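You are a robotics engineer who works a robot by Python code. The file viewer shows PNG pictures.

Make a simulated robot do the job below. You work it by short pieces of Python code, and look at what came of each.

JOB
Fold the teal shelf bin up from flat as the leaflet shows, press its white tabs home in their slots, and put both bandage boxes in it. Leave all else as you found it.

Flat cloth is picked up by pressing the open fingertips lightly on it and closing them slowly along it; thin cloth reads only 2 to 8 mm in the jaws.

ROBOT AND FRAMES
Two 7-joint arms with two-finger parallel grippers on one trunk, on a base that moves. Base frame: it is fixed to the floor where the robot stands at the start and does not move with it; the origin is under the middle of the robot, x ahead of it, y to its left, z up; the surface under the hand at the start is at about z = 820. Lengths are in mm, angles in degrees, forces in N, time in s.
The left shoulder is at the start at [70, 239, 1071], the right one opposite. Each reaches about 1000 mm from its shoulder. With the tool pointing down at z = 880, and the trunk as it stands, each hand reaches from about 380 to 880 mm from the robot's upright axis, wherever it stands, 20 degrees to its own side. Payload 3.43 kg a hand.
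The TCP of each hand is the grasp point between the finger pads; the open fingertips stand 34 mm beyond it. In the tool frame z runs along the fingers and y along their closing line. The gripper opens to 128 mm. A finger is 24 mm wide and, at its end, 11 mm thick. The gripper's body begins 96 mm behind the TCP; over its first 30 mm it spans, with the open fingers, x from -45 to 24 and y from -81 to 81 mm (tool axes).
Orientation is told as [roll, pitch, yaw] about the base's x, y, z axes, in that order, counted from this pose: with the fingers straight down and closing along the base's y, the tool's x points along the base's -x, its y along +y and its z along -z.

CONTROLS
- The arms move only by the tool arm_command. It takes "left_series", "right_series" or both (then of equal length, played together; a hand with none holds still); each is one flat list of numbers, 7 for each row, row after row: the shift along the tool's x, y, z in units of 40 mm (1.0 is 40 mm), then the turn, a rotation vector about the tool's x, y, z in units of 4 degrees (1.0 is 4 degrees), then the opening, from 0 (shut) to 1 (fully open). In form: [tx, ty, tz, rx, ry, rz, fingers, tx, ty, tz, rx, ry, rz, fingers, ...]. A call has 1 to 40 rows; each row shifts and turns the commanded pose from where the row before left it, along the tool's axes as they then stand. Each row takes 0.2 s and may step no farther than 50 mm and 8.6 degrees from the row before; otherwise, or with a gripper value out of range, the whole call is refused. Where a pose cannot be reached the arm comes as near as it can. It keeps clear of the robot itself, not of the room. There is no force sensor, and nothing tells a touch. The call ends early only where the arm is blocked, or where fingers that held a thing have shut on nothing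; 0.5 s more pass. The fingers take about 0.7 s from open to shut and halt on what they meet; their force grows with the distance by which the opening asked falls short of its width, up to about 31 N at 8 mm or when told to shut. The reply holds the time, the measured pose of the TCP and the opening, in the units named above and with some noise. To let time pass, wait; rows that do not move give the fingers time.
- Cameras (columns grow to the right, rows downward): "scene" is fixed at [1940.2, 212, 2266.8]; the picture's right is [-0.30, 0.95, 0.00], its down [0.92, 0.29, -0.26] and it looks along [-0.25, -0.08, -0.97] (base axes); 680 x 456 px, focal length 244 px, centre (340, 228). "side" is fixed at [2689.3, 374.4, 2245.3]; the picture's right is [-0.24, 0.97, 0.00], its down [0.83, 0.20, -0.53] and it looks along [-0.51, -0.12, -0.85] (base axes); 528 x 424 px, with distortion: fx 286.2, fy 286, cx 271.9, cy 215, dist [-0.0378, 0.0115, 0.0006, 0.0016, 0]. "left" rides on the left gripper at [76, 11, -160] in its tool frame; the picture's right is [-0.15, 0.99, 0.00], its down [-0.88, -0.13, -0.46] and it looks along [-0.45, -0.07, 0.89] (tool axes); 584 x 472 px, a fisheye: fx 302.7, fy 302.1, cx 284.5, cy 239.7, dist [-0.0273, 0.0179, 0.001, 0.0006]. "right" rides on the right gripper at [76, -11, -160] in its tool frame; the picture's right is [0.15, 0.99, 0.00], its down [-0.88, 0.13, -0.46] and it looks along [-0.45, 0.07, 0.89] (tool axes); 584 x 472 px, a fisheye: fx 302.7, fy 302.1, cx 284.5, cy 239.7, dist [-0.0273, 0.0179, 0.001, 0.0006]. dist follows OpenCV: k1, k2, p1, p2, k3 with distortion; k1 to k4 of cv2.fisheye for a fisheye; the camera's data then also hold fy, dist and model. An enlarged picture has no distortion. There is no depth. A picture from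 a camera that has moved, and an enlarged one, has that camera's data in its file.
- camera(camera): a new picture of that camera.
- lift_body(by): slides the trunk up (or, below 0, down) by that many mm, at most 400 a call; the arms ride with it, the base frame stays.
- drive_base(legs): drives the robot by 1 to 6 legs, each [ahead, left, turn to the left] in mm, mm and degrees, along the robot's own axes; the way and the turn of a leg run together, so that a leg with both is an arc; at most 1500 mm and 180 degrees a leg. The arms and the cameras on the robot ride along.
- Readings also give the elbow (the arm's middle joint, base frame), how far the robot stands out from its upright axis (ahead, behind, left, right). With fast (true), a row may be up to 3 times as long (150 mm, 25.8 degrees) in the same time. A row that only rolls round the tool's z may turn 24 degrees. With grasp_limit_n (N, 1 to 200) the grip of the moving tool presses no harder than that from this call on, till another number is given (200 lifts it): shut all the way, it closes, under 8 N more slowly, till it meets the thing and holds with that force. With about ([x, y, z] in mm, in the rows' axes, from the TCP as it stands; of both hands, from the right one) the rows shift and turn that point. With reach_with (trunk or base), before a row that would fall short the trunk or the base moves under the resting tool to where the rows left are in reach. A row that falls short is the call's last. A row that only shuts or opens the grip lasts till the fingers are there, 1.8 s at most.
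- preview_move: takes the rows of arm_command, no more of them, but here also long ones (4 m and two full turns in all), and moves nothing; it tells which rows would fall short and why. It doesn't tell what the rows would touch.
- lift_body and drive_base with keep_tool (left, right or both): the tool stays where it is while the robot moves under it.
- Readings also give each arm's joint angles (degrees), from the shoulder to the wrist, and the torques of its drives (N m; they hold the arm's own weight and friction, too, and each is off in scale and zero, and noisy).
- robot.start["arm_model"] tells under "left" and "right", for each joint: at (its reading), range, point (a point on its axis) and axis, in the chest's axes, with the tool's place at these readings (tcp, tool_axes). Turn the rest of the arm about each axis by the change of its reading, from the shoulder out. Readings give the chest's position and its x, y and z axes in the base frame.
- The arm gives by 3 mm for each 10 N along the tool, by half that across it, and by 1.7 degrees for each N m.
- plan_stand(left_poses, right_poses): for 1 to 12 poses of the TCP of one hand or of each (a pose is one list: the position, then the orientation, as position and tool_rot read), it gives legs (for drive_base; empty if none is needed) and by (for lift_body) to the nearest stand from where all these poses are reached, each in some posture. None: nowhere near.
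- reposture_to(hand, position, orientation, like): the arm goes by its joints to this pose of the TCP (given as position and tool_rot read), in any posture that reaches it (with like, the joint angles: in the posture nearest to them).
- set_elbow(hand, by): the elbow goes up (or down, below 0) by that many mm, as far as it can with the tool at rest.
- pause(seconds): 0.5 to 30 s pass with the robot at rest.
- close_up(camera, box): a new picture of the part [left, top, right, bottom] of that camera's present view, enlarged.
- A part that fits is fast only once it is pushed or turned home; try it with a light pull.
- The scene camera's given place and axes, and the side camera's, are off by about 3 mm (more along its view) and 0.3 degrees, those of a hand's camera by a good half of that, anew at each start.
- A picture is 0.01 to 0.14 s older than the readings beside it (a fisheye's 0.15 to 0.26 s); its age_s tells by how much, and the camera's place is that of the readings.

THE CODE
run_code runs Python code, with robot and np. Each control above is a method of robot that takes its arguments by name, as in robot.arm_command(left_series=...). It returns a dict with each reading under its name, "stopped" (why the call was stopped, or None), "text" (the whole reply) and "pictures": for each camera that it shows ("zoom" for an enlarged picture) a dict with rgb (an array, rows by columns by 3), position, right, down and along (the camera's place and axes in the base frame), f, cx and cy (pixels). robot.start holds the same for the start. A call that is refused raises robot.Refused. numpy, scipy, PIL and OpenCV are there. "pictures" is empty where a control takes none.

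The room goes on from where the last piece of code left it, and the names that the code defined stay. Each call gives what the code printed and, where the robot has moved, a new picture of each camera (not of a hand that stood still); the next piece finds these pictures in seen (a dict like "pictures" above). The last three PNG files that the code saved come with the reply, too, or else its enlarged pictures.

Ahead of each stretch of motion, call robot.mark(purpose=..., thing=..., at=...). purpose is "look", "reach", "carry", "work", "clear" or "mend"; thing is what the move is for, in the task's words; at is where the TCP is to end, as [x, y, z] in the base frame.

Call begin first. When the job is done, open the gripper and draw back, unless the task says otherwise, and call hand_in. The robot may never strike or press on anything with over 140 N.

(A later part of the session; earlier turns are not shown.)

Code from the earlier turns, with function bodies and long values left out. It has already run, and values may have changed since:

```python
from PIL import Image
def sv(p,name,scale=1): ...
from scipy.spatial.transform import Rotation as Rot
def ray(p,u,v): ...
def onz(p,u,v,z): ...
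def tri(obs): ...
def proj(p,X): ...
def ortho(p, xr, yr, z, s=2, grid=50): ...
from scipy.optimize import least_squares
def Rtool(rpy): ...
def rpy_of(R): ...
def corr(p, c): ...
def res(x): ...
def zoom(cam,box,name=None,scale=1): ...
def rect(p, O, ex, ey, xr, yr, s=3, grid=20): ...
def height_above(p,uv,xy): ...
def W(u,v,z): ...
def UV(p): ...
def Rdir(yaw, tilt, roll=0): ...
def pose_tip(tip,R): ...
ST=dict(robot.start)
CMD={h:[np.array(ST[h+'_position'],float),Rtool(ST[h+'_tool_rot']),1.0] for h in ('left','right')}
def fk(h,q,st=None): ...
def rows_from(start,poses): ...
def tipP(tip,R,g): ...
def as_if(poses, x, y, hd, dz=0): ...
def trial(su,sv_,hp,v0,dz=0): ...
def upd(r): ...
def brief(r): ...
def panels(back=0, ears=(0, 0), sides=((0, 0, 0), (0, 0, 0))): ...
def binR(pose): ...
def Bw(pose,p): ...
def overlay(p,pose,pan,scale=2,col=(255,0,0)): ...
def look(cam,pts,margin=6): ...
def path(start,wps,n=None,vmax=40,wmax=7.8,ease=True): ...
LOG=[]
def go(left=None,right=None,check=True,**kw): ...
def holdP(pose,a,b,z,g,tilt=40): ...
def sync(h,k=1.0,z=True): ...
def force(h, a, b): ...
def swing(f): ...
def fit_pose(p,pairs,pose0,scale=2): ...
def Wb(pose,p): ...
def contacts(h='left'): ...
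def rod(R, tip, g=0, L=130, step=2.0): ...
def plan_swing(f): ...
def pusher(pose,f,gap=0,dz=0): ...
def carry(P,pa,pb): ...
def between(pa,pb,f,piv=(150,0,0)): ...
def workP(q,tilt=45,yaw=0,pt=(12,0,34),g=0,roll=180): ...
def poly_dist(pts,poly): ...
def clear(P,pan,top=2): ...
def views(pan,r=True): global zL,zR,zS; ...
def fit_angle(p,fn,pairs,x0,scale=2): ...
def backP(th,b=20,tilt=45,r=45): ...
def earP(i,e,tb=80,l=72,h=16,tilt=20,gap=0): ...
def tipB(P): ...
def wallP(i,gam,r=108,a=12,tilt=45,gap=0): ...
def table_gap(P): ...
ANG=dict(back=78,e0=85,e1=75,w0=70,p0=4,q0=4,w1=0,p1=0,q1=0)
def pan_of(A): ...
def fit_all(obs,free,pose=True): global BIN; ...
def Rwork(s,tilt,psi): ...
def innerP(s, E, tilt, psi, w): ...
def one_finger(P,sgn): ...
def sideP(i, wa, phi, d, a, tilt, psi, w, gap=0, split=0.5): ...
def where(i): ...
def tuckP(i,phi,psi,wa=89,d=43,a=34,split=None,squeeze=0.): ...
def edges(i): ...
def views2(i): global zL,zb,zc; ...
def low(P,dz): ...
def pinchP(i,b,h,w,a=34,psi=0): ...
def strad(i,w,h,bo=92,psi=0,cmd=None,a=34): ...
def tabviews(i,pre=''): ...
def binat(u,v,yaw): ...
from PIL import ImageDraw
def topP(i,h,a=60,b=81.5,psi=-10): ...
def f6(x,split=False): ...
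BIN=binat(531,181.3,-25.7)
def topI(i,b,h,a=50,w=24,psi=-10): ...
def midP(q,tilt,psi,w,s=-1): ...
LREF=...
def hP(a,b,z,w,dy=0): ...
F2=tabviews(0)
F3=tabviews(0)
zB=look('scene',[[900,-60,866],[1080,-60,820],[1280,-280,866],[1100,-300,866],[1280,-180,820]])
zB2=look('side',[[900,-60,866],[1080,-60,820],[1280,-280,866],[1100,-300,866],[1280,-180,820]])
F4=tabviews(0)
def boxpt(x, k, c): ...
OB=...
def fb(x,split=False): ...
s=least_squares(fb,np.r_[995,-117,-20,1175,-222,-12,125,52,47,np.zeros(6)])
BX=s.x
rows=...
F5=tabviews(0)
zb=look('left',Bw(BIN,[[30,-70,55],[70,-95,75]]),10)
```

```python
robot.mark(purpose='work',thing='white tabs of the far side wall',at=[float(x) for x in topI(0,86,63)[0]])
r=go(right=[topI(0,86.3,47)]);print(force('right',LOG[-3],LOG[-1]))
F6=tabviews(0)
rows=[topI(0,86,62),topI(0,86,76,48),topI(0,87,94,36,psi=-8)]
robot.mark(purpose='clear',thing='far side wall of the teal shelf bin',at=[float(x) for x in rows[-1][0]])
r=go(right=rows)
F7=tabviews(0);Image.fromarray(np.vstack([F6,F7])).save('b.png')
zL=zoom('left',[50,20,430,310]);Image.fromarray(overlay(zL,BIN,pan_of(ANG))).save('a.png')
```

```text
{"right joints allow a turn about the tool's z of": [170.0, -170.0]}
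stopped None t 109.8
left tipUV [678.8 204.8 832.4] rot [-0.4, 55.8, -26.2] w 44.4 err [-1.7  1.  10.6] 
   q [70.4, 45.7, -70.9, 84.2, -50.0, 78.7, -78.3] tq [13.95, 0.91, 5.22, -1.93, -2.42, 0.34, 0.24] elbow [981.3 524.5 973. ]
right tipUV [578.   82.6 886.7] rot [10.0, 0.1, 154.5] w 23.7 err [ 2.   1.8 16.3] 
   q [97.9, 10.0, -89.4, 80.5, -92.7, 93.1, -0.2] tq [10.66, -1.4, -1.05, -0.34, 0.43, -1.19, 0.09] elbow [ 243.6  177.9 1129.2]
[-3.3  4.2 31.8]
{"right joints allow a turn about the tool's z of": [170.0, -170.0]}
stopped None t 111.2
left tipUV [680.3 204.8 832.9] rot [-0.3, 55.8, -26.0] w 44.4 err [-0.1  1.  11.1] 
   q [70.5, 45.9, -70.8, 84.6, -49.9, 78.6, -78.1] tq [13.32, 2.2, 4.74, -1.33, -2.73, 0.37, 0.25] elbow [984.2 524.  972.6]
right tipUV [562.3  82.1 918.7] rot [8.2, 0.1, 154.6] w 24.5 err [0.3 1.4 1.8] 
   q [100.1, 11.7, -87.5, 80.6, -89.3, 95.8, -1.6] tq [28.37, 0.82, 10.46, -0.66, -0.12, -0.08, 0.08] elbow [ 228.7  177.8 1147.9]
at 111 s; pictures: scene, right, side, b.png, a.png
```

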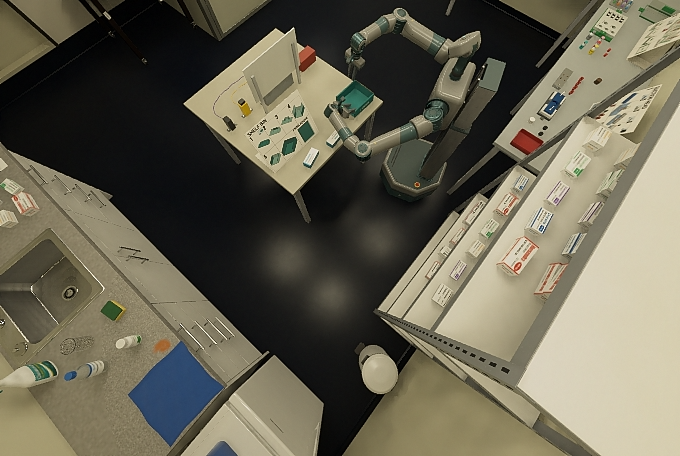

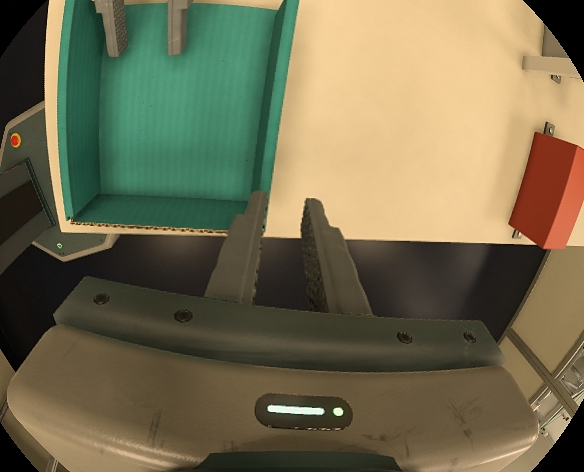

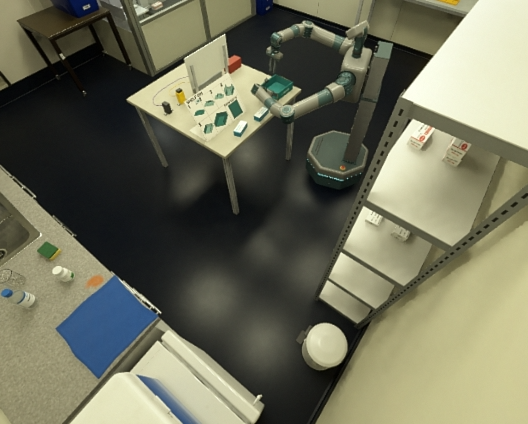

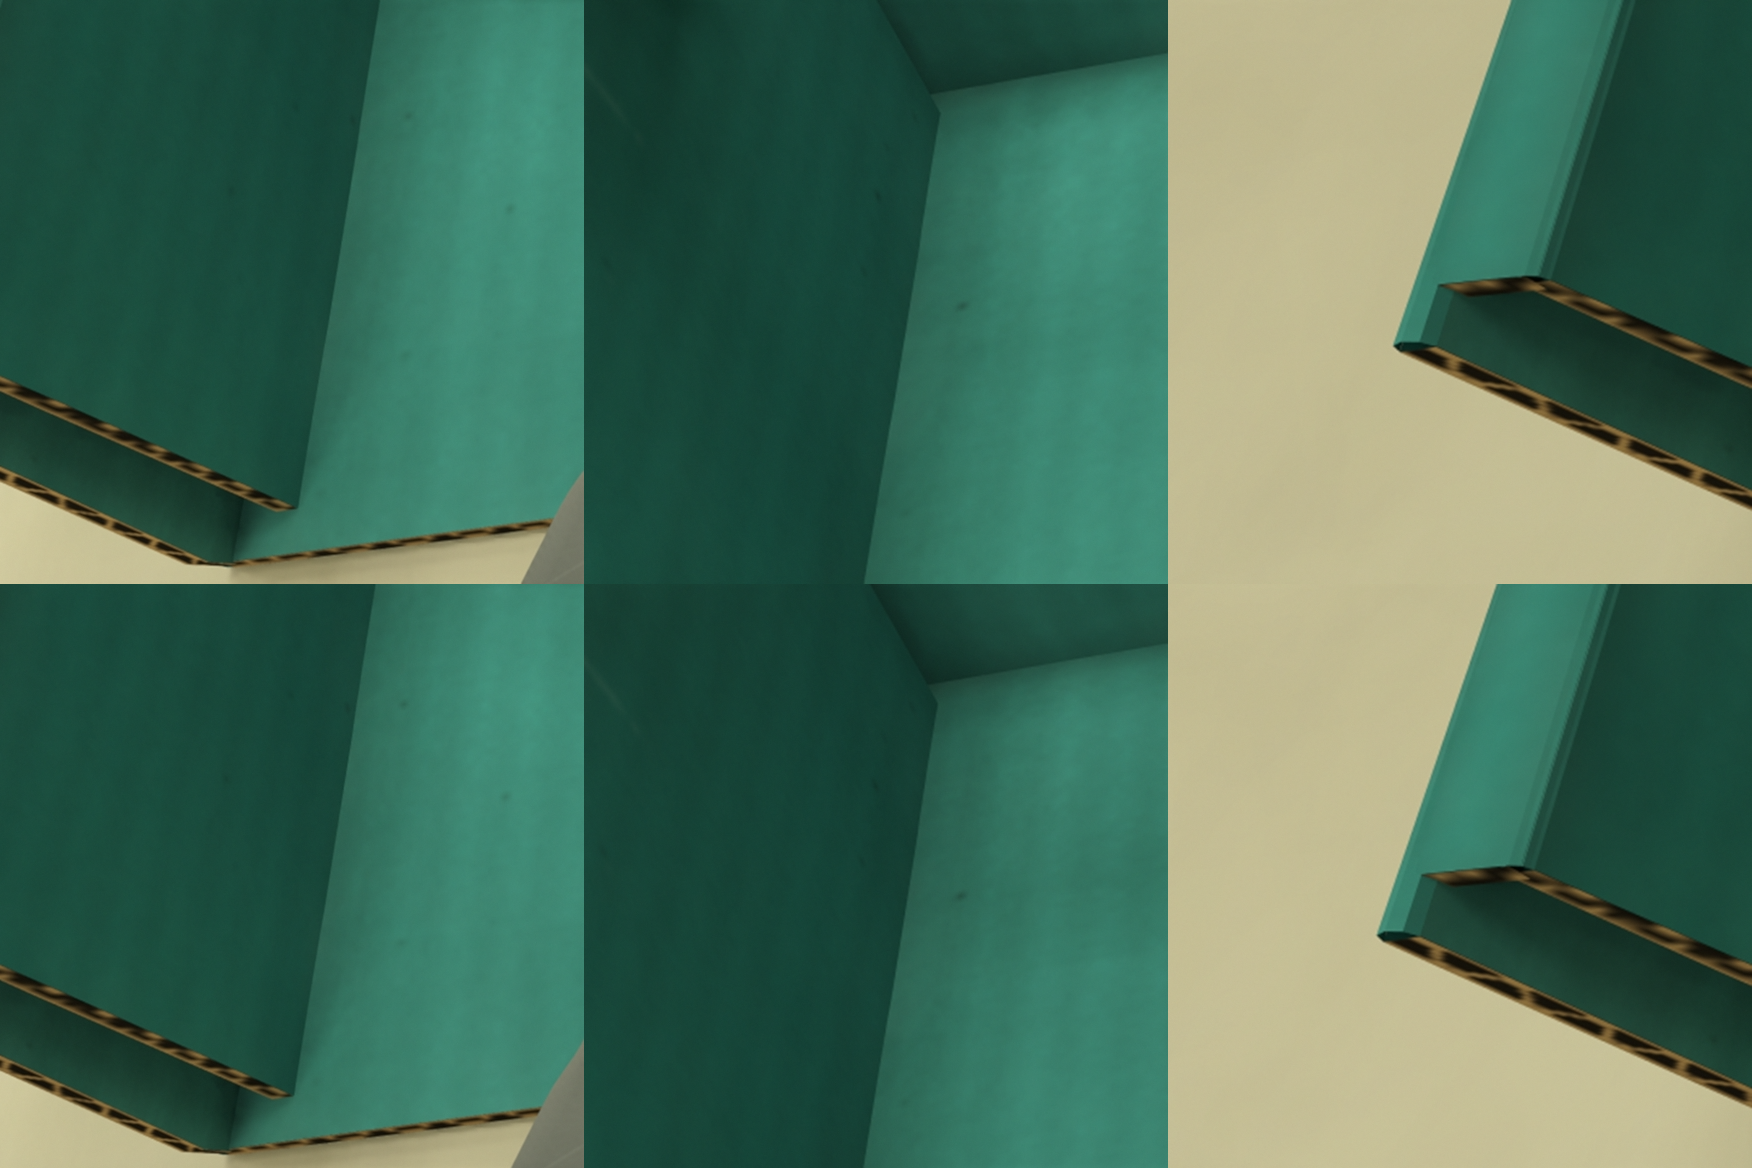

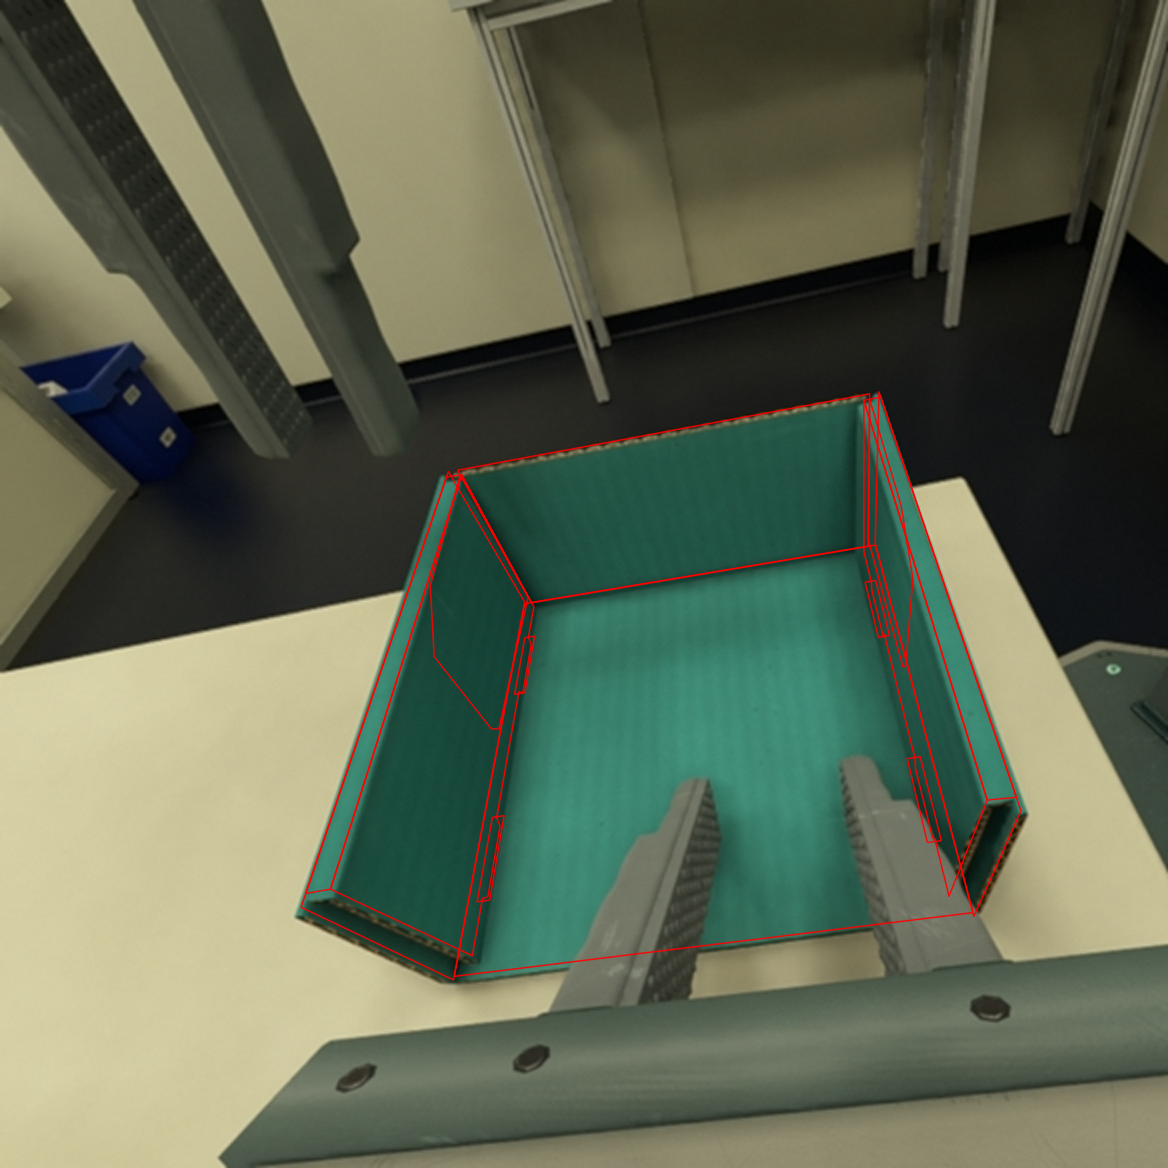

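```python
def LP(tip,yaw,tilt,w): return tipP(tip,Rdir(yaw-180,tilt,180),w/128)
def boxP(k,z,w,du=0):
    cx,cy,yw=BX[3*k:3*k+3];d=np.array([np.cos(np.radians(yw)),np.sin(np.radians(yw)),0])
    return LP(np.array([cx,cy,z])+du*d,yw,0,w)
l0=hP(155,30,826,44)
Lrows=[l0]+path(l0,[LP(W(722,207,858),-25,47,46),LP(W(830,240,894),-21.5,25,70),boxP(0,890,80,-22),boxP(0,866,80,-1),boxP(0,838,80)])
Rrows=path(CMD['right'],[midP([-40,-105,125],0,-4,50),midP([-170,-105,140],0,0,80)],n=9)
print(len(Lrows),[clear(P,pan_of(ANG),2)[-1] for P in Lrows[:6]])
robot.mark(purpose='reach',thing='first bandage box',at=[float(x) for x in Lrows[-1][0]])
r=go(left=Lrows,right=Rrows)
def boxov(z,k,name):
    im=Image.fromarray(z['rgb']).resize((z['rgb'].shape[1]*2,z['rgb'].shape[0]*2),Image.LANCZOS);d=ImageDraw.Draw(im)
    for t in(0,1): d.line([tuple(x*2) for x in proj(z,[boxpt(BX,k,(a,b,t)) for a,b in[(-1,-1),(1,-1),(1,1),(-1,1),(-1,-1)]])],fill=(255,0,0))
    im.save(name)
boxov(zoom('left',[130,60,440,330]),0,'a.png')
zS=look('scene',Bw(BIN,[[-40,-130,90],[200,-130,0],[200,130,0],[-40,130,60]]));Image.fromarray(overlay(zS,BIN,pan_of(ANG))).save('b.png')
```

```text
13 [(12.5, 'inner1'), (11.3, 'strip1'), (11.9, 'strip1'), (16.1, 'inner1'), (45.4, 'strip1'), (75.8, 'strip1')]
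{"left joints allow a turn about the tool's z of": [100.0, -240.0], "right joints allow a turn about the tool's z of": [190.0, -160.0]}
stopped None t 115.1
left tipUV [952.8 270.7 840.4] rot [0.1, 0.1, -18.3] w 80.5 err [-3.1  0.7  2.4] 
   q [90.9, 59.6, -84.7, 95.1, -89.1, 95.9, -66.8] tq [18.89, -3.11, 12.63, -1.93, -0.09, -0.25, 0.36] elbow [1029.   601.6 1078.5]
right tipUV [357.6  83.6 961.9] rot [-0.2, -0.1, 154.5] w 80.2 err [ 1.6 -1.4  0.6] 
   q [105.3, 37.0, -87.6, 95.9, -76.6, 100.1, -10.0] tq [24.54, -1.77, 10.55, -1.39, -0.06, -0.16, 0.08] elbow [  40.   192.1 1167.9]
at 115 s; pictures: scene, right, left, side, a.png, b.png
```

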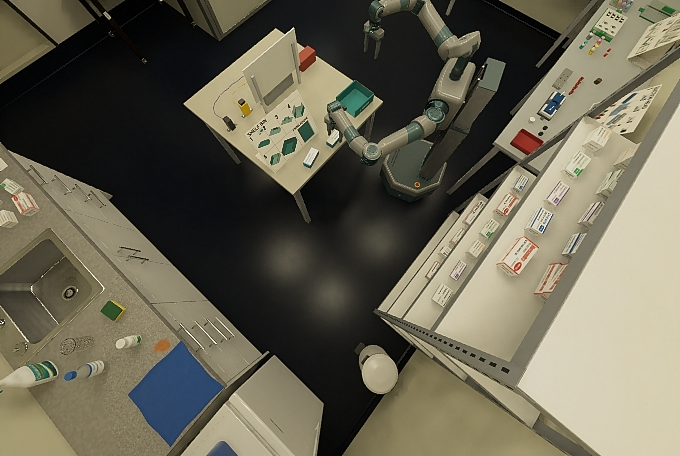

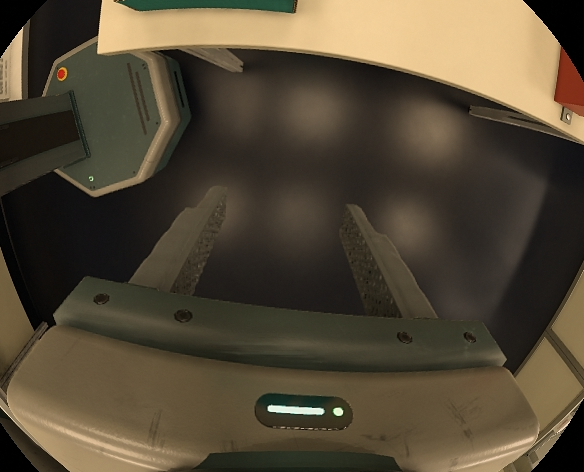

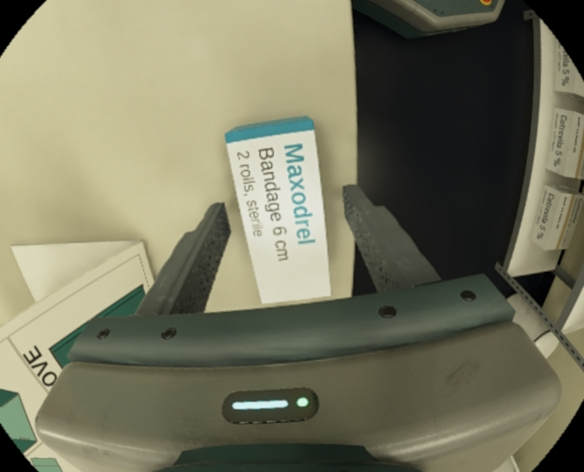

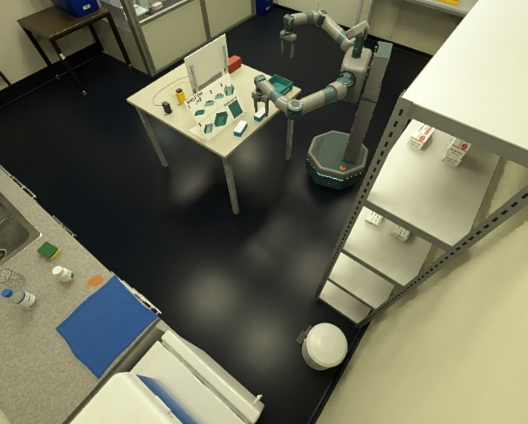

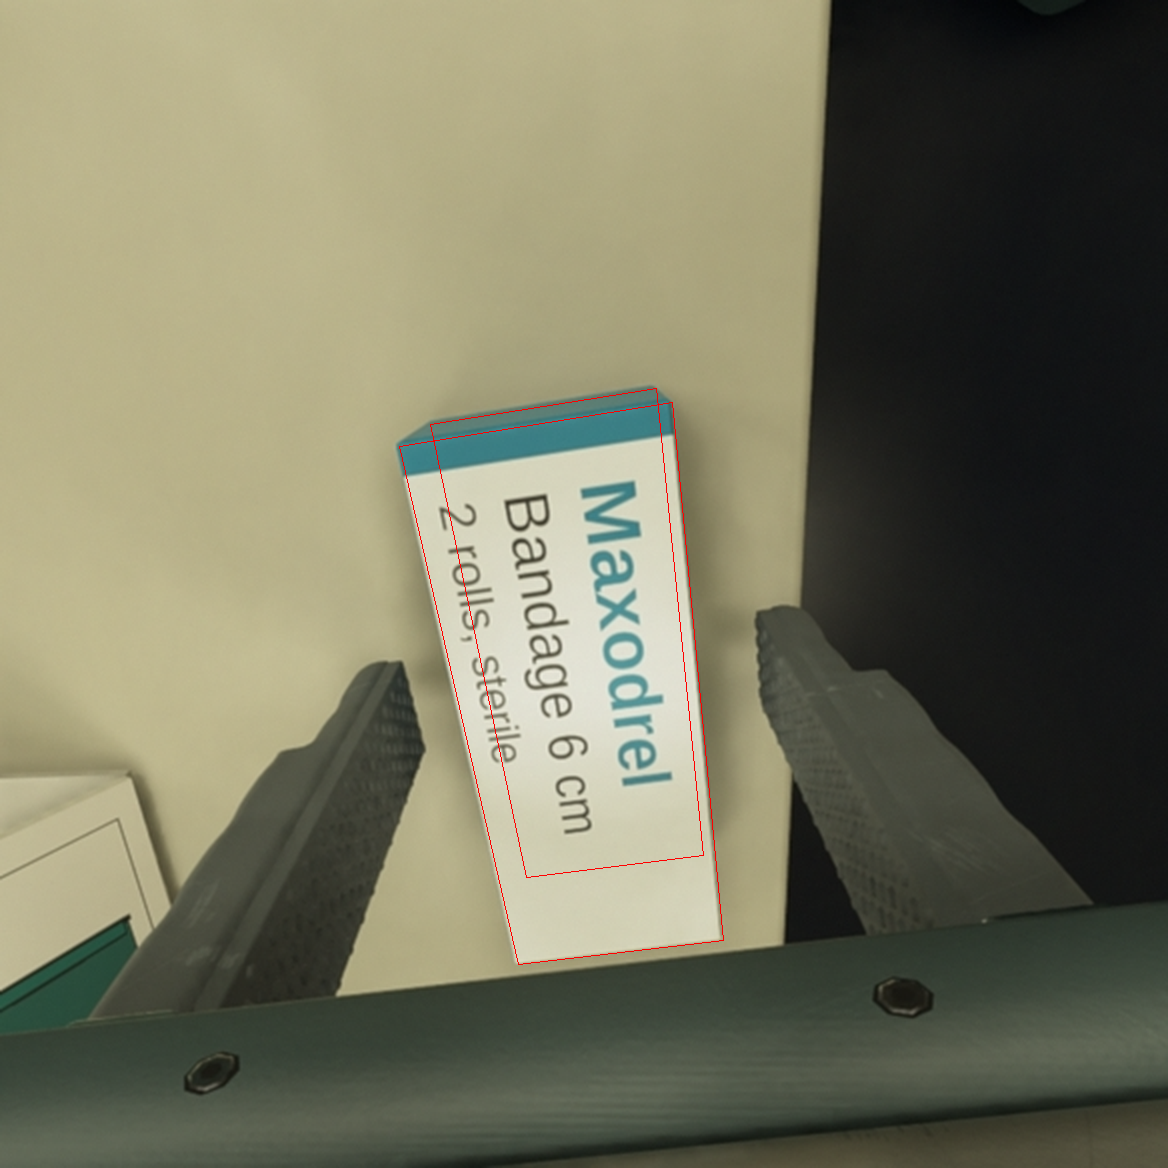

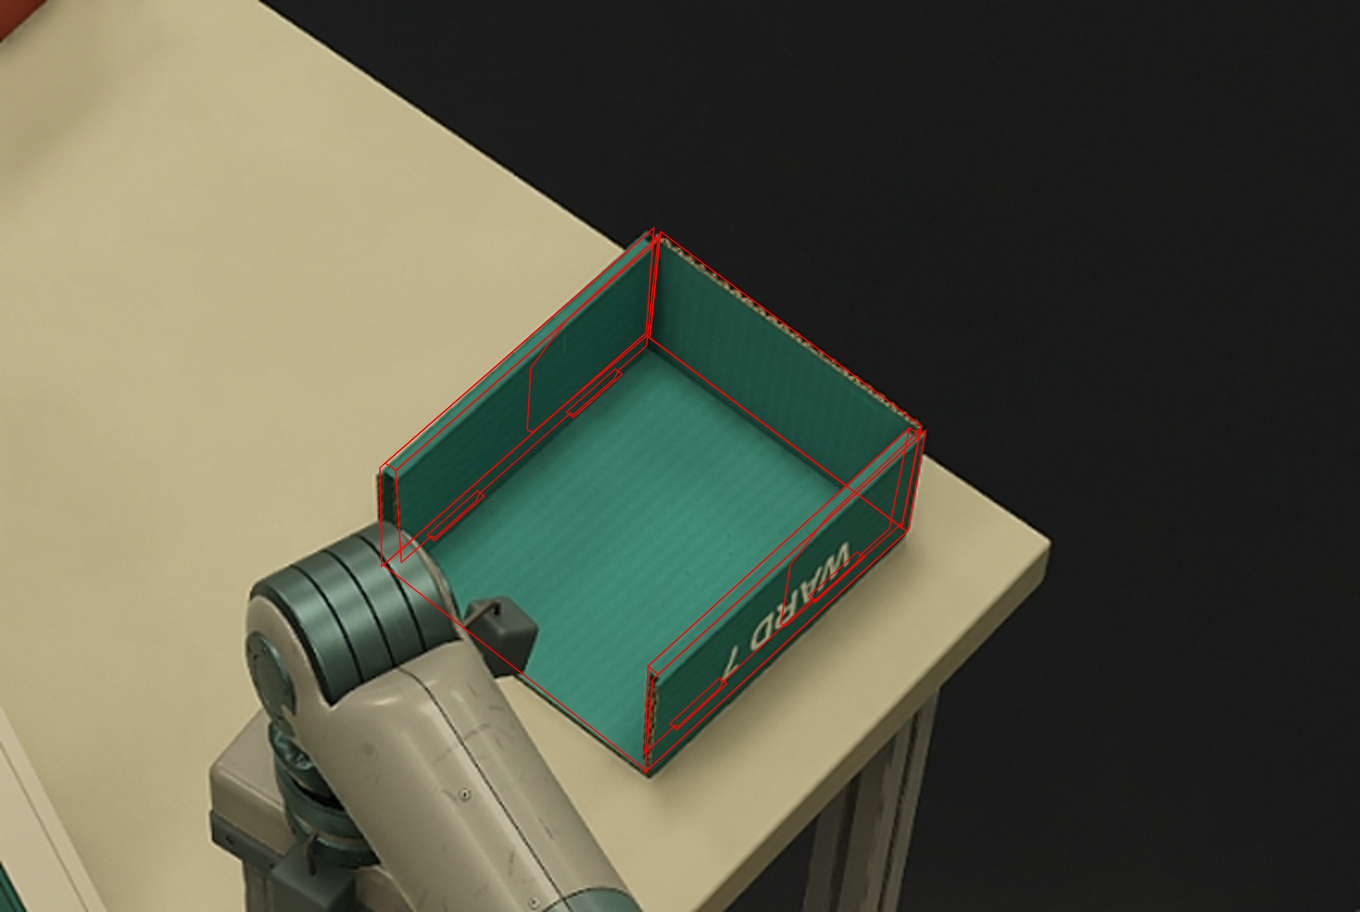

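```python
BIN=list(Bw(BIN,[1.5,1.5,0]))+[BIN[3]]
c=CMD['left']
robot.mark(purpose='reach',thing='first bandage box',at=[float(x) for x in c[0]])
r=go(left=[[c[0],c[1],0]],grasp_limit_n=14)
GZ=ST['left_position'][2]
def putP(a,b,dz,w=0):
    p=Bw(BIN,[a,b,0]);p[2]=838+2.8+dz;return LP(p,BIN[3],0,w)
if 46<ST['left_width']<55:
    robot.mark(purpose='carry',thing='first bandage box',at=[float(x) for x in putP(78,-35,0)[0]])
    rows=path(CMD['left'],[boxP(0,866,0,-8),putP(300,40,72),putP(160,-28,76),putP(92,-35,56)])
    r=go(left=rows)
    zL=zoom('left',[90,0,520,320]);Image.fromarray(overlay(zL,BIN,pan_of(ANG))).save('a.png')
    print(tipB([np.array(ST['left_position']),Rtool(ST['left_tool_rot'])]))
```

```text
{"left joints allow a turn about the tool's z of": [100.0, -240.0]}
stopped None t 117.3
left tipUV [953.  270.3 840.3] rot [0.1, 0.1, -18.3] w 50.5 err [-2.9  0.2  2.3] 
   q [90.8, 59.5, -84.6, 94.9, -89.0, 95.9, -66.9] tq [19.28, -2.16, 12.41, -1.86, -0.02, -0.16, 0.37] elbow [1027.3  601.5 1077.8]
right tipUV [357.5  83.7 961.9] rot [-0.2, -0.1, 154.5] w 80.2 err [ 1.6 -1.3  0.6] 
   q [105.3, 37.0, -87.6, 95.9, -76.7, 100.1, -10.0] tq [24.56, -2.0, 10.34, -1.16, -0.02, -0.15, 0.06] elbow [  40.   192.1 1167.9]
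{"left joints allow a turn about the tool's z of": [130.0, -210.0]}
stopped None t 120.7
left tipUV [619.5 143.6 895.8] rot [-0.1, -0.1, -25.7] w 50.4 err [-3.2  0.5 -1. ] 
   q [96.5, 21.6, -84.4, 89.8, -84.3, 97.9, -41.0] tq [24.93, -2.05, 12.44, -2.62, 0.08, -0.13, 0.35] elbow [ 858.2  380.8 1118.7]
right tipUV [355.8  84.2 962.4] rot [-0.2, -0.1, 154.5] w 80.2 err [-0.1 -0.9  1.1] 
   q [105.4, 37.1, -87.5, 96.1, -76.5, 100.2, -9.9] tq [24.65, -1.38, 10.23, -1.4, -0.04, -0.18, 0.05] elbow [  40.1  191.8 1167.8]
[ 88.8 -34.7  74.5]
at 121 s; pictures: scene, left, side, a.png
```

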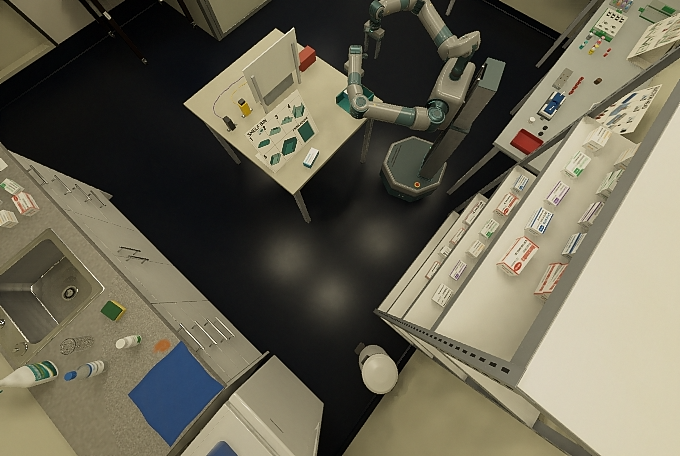

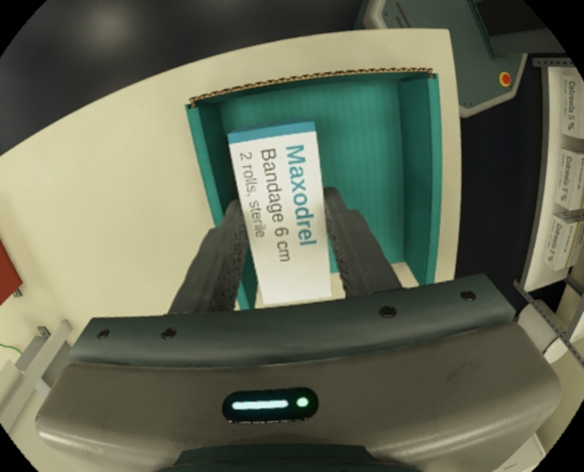

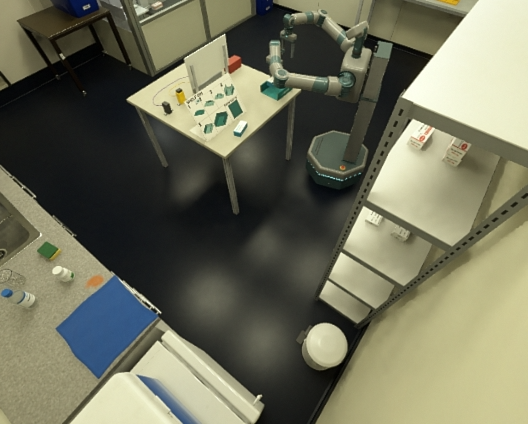

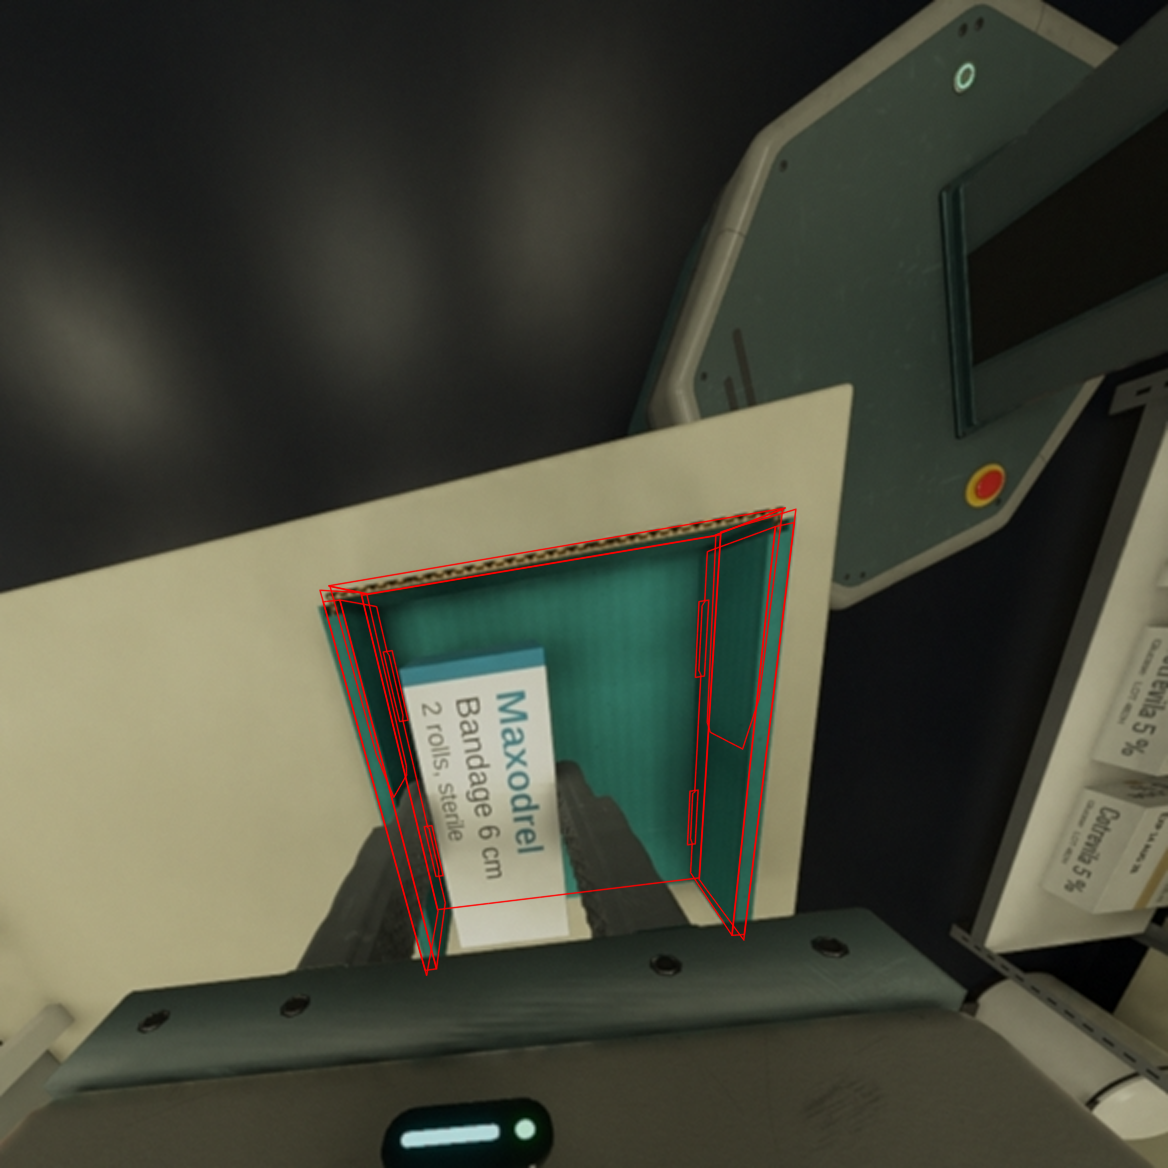

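```python
robot.mark(purpose='carry',thing='first bandage box',at=[float(x) for x in putP(79,-35,1)[0]])
r=go(left=[putP(84,-35,38),putP(80,-35,18),putP(79,-35,6),putP(79,-35,1)])
print('box bottom above floor',ST['left_position'][2]-GZ-2.8)
if not r['stopped'] and ST['left_position'][2]-GZ-2.8<3.5:
    robot.mark(purpose='clear',thing='first bandage box',at=[float(x) for x in putP(79,-35,1)[0]])
    r=go(left=[putP(79,-35,1,59)])
    rows=path(CMD['left'],[putP(86,-35,30,59),putP(150,-30,68,59),LP(W(900,205,915),-17,0,76),boxP(1,892,80,-30),boxP(1,866,80,0),boxP(1,838,80,2)])
    robot.mark(purpose='reach',thing='second bandage box',at=[float(x) for x in rows[-1][0]])
    r=go(left=rows)
    boxov(zoom('left',[130,60,440,330]),1,'a.png')
    zS=look('scene',Bw(BIN,[[-40,-130,90],[200,-130,0],[200,130,0],[-40,130,60]]));Image.fromarray(overlay(zS,BIN,pan_of(ANG))).save('b.png')
```

```text
{"left joints allow a turn about the tool's z of": [130.0, -210.0]}
stopped None t 122.1
left tipUV [606.8 142.4 842.5] rot [-0.1, 0.0, -25.7] w 50.4 err [-2.9 -1.3  0.7] 
   q [92.4, 20.9, -86.3, 91.1, -88.0, 94.3, -39.5] tq [24.23, -1.76, 12.25, -1.98, 0.14, -0.17, 0.26] elbow [ 854.8  373.6 1087. ]
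right tipUV [355.8  84.2 962.5] rot [-0.2, -0.1, 154.5] w 80.2 err [-0.2 -0.8  1.2] 
   q [105.4, 37.1, -87.5, 96.1, -76.5, 100.2, -9.9] tq [24.62, -1.52, 10.18, -1.18, -0.06, -0.16, 0.07] elbow [  40.1  191.8 1167.8]
box bottom above floor -0.5999999999999543
{"left joints allow a turn about the tool's z of": [130.0, -210.0]}
stopped None t 122.6
left tipUV [605.6 143.3 842. ] rot [0.0, 0.1, -25.7] w 59.3 err [-4.2 -0.5  0.2] 
   q [92.3, 20.9, -86.3, 91.1, -88.0, 94.3, -39.6] tq [25.94, -1.86, 12.78, -1.2, 0.0, -0.13, 0.42] elbow [ 854.8  373.6 1087. ]
right tipUV [355.7  84.1 962.3] rot [-0.2, -0.1, 154.5] w 80.2 err [-0.2 -0.9  1. ] 
   q [105.4, 37.1, -87.6, 96.1, -76.5, 100.2, -9.9] tq [24.63, -1.75, 10.26, -1.1, -0.03, -0.15, 0.07] elbow [  40.1  191.8 1167.8]
{"left joints allow a turn about the tool's z of": [70.0, -270.0]}
stopped None t 127.3
left tipUV [1169.8  250.   840. ] rot [0.2, 0.0, -8.2] w 79.7 err [-1.6  0.9  2. ] 
   q [91.8, 52.1, -84.5, 46.2, -94.1, 95.7, -98.4] tq [23.11, -3.62, 9.85, -1.11, 0.02, 0.0, 0.39] elbow [1003.9  548.9 1084.3]
right tipUV [358.2  84.8 961.2] rot [-0.2, -0.1, 154.5] w 80.2 err [ 2.3 -0.2 -0.1] 
   q [105.3, 37.1, -87.6, 96.1, -76.6, 100.1, -9.9] tq [24.67, -1.87, 10.46, -1.17, -0.04, -0.12, 0.1] elbow [  40.1  191.8 1167.8]
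at 127 s; pictures: scene, left, side, a.png, b.png
```

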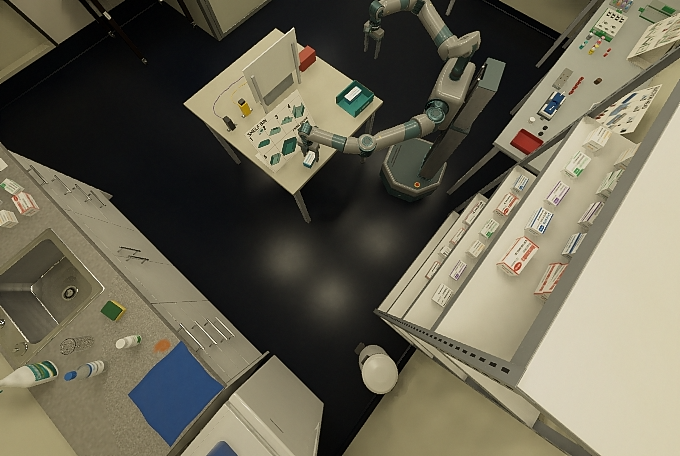

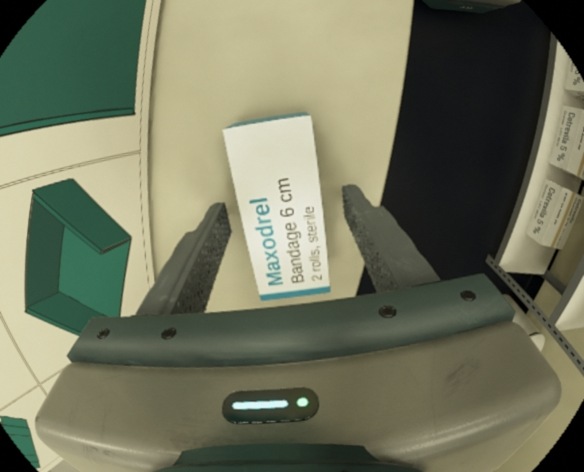

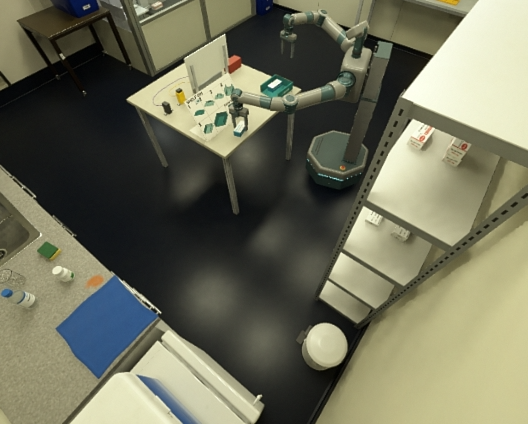

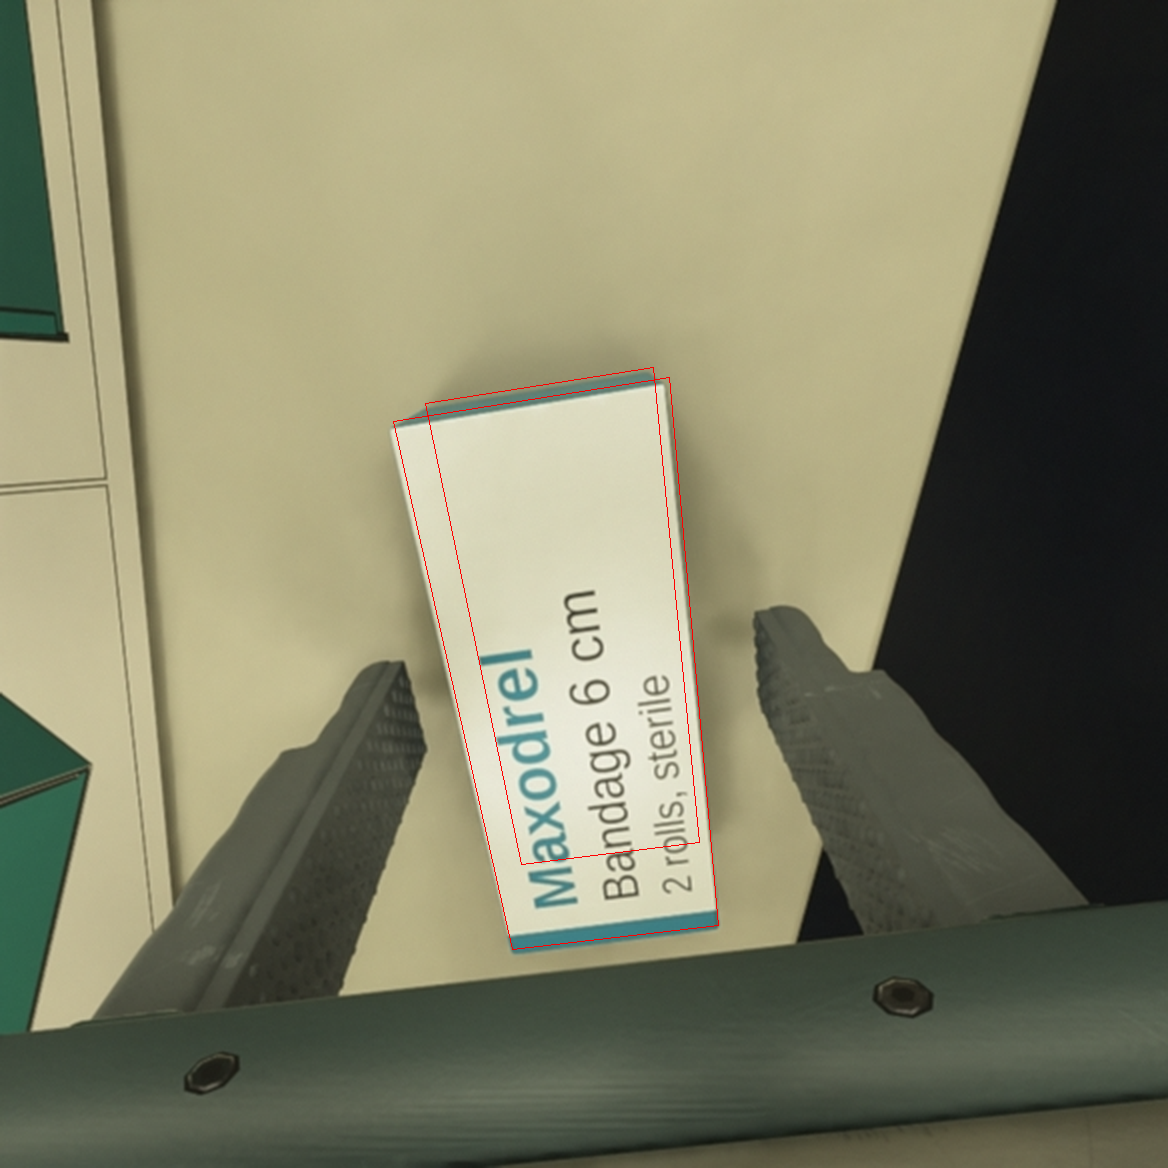

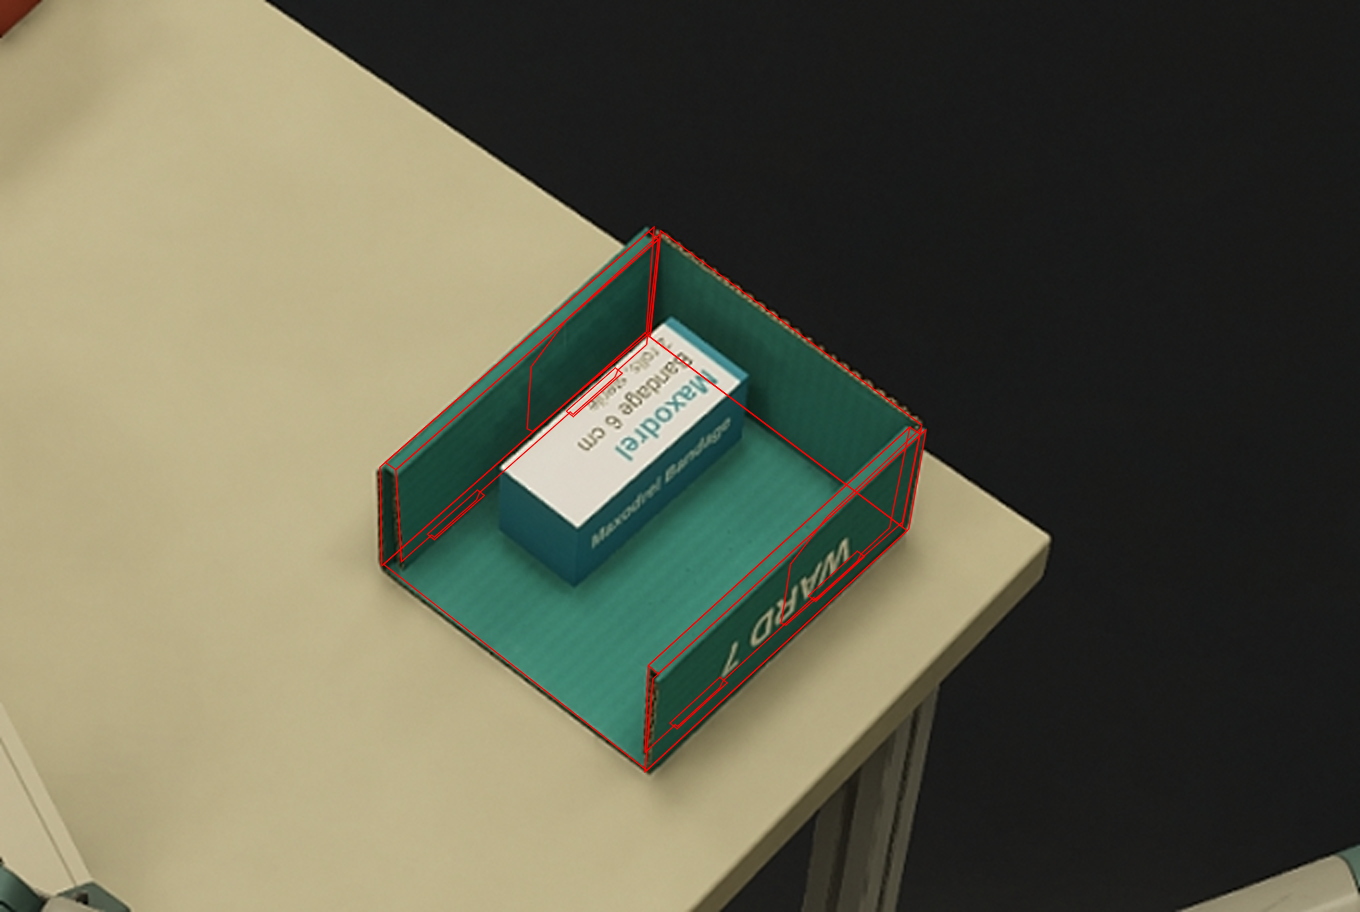

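```python
print([np.round(Wb(BIN,onz(zS,np.array(uv)/2,861.4)),1) for uv in[(499,467),(577,528),(748,375),(672,317)]])
c=CMD['left']
robot.mark(purpose='reach',thing='second bandage box',at=[float(x) for x in c[0]])
r=go(left=[[c[0],c[1],0]],grasp_limit_n=14)
GZ=ST['left_position'][2]
if 46<ST['left_width']<55:
    robot.mark(purpose='carry',thing='second bandage box',at=[float(x) for x in putP(82,35.5,0)[0]])
    rows=path(CMD['left'],[boxP(1,866,0,-10),LP(W(980,222,912),-16,0,0),putP(170,36,74),putP(95,35.5,56)])
    r=go(left=rows)
    zL=zoom('left',[70,0,500,320]);Image.fromarray(overlay(zL,BIN,pan_of(ANG))).save('a.png')
    print(tipB([np.array(ST['left_position']),Rtool(ST['left_tool_rot'])]))
```

```text
Traceback (most recent call last):
  File "code85", line 1, in <module>
    print([np.round(Wb(BIN,onz(zS,np.array(uv)/2,861.4)),1) for uv in[(499,467),(577,528),(748,375),(672,317)]])
                           ~~~^^^^^^^^^^^^^^^^^^^^^^^^^
TypeError: onz() missing 1 required positional argument: 'z'
at 127 s; pictures: none, as the robot has not moved
```

```python
print([np.round(Wb(BIN,onz(zS,uv[0]/2,uv[1]/2,861.4)),1) for uv in[(499,467),(577,528),(748,375),(672,317)]])
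c=CMD['left']
robot.mark(purpose='reach',thing='second bandage box',at=[float(x) for x in c[0]])
r=go(left=[[c[0],c[1],0]],grasp_limit_n=14)
GZ=ST['left_position'][2]
if 46<ST['left_width']<55:
    robot.mark(purpose='carry',thing='second bandage box',at=[float(x) for x in putP(82,35.5,0)[0]])
    rows=path(CMD['left'],[boxP(1,866,0,-10),LP(W(980,222,912),-16,0,0),putP(170,36,74),putP(95,35.5,56)])
    r=go(left=rows)
    zL=zoom('left',[70,0,500,320]);Image.fromarray(overlay(zL,BIN,pan_of(ANG))).save('a.png')
    print(tipB([np.array(ST['left_position']),Rtool(ST['left_tool_rot'])]))
```

```text
[array([141. , -61.1,  40.1]), array([141.4,  -9.1,  40.1]), array([16.6, -9. , 40.1]), array([ 16.2, -59.9,  40.1])]
{"left joints allow a turn about the tool's z of": [70.0, -270.0]}
stopped None t 129.5
left tipUV [1169.4  250.5  840.6] rot [0.1, 0.0, -8.1] w 50.5 err [-1.9  1.5  2.6] 
   q [91.8, 52.2, -84.4, 46.6, -94.1, 95.6, -98.1] tq [21.69, -2.49, 8.91, -0.58, -0.14, 0.0, 0.23] elbow [1008.9  551.6 1080.2]
right tipUV [358.2  84.7 961.1] rot [-0.2, -0.1, 154.5] w 80.2 err [ 2.2 -0.3 -0.2] 
   q [105.3, 37.1, -87.6, 96.1, -76.6, 100.1, -9.9] tq [24.36, -1.75, 10.34, -1.21, -0.01, -0.14, 0.09] elbow [  40.1  191.8 1167.8]
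{"left joints allow a turn about the tool's z of": [140.0, -210.0]}
stopped None t 133.8
left tipUV [629.1 216.9 898.8] rot [-0.1, -0.2, -26.0] w 50.5 err [-0.1  3.5  2. ] 
   q [96.9, 28.5, -83.4, 105.2, -81.8, 97.9, -32.5] tq [23.39, -2.83, 12.31, -3.05, -0.02, -0.1, 0.33] elbow [ 903.1  411.6 1121.5]
right tipUV [355.2  84.6 960.2] rot [-0.2, -0.1, 154.5] w 80.2 err [-0.8 -0.4 -1.1] 
   q [105.4, 37.1, -87.6, 96.1, -76.6, 100.2, -9.9] tq [24.43, -1.5, 10.36, -1.24, -0.04, -0.16, 0.08] elbow [  40.1  191.8 1167.8]
[94.7 39.  77.5]
at 134 s; pictures: scene, left, side, a.png
```

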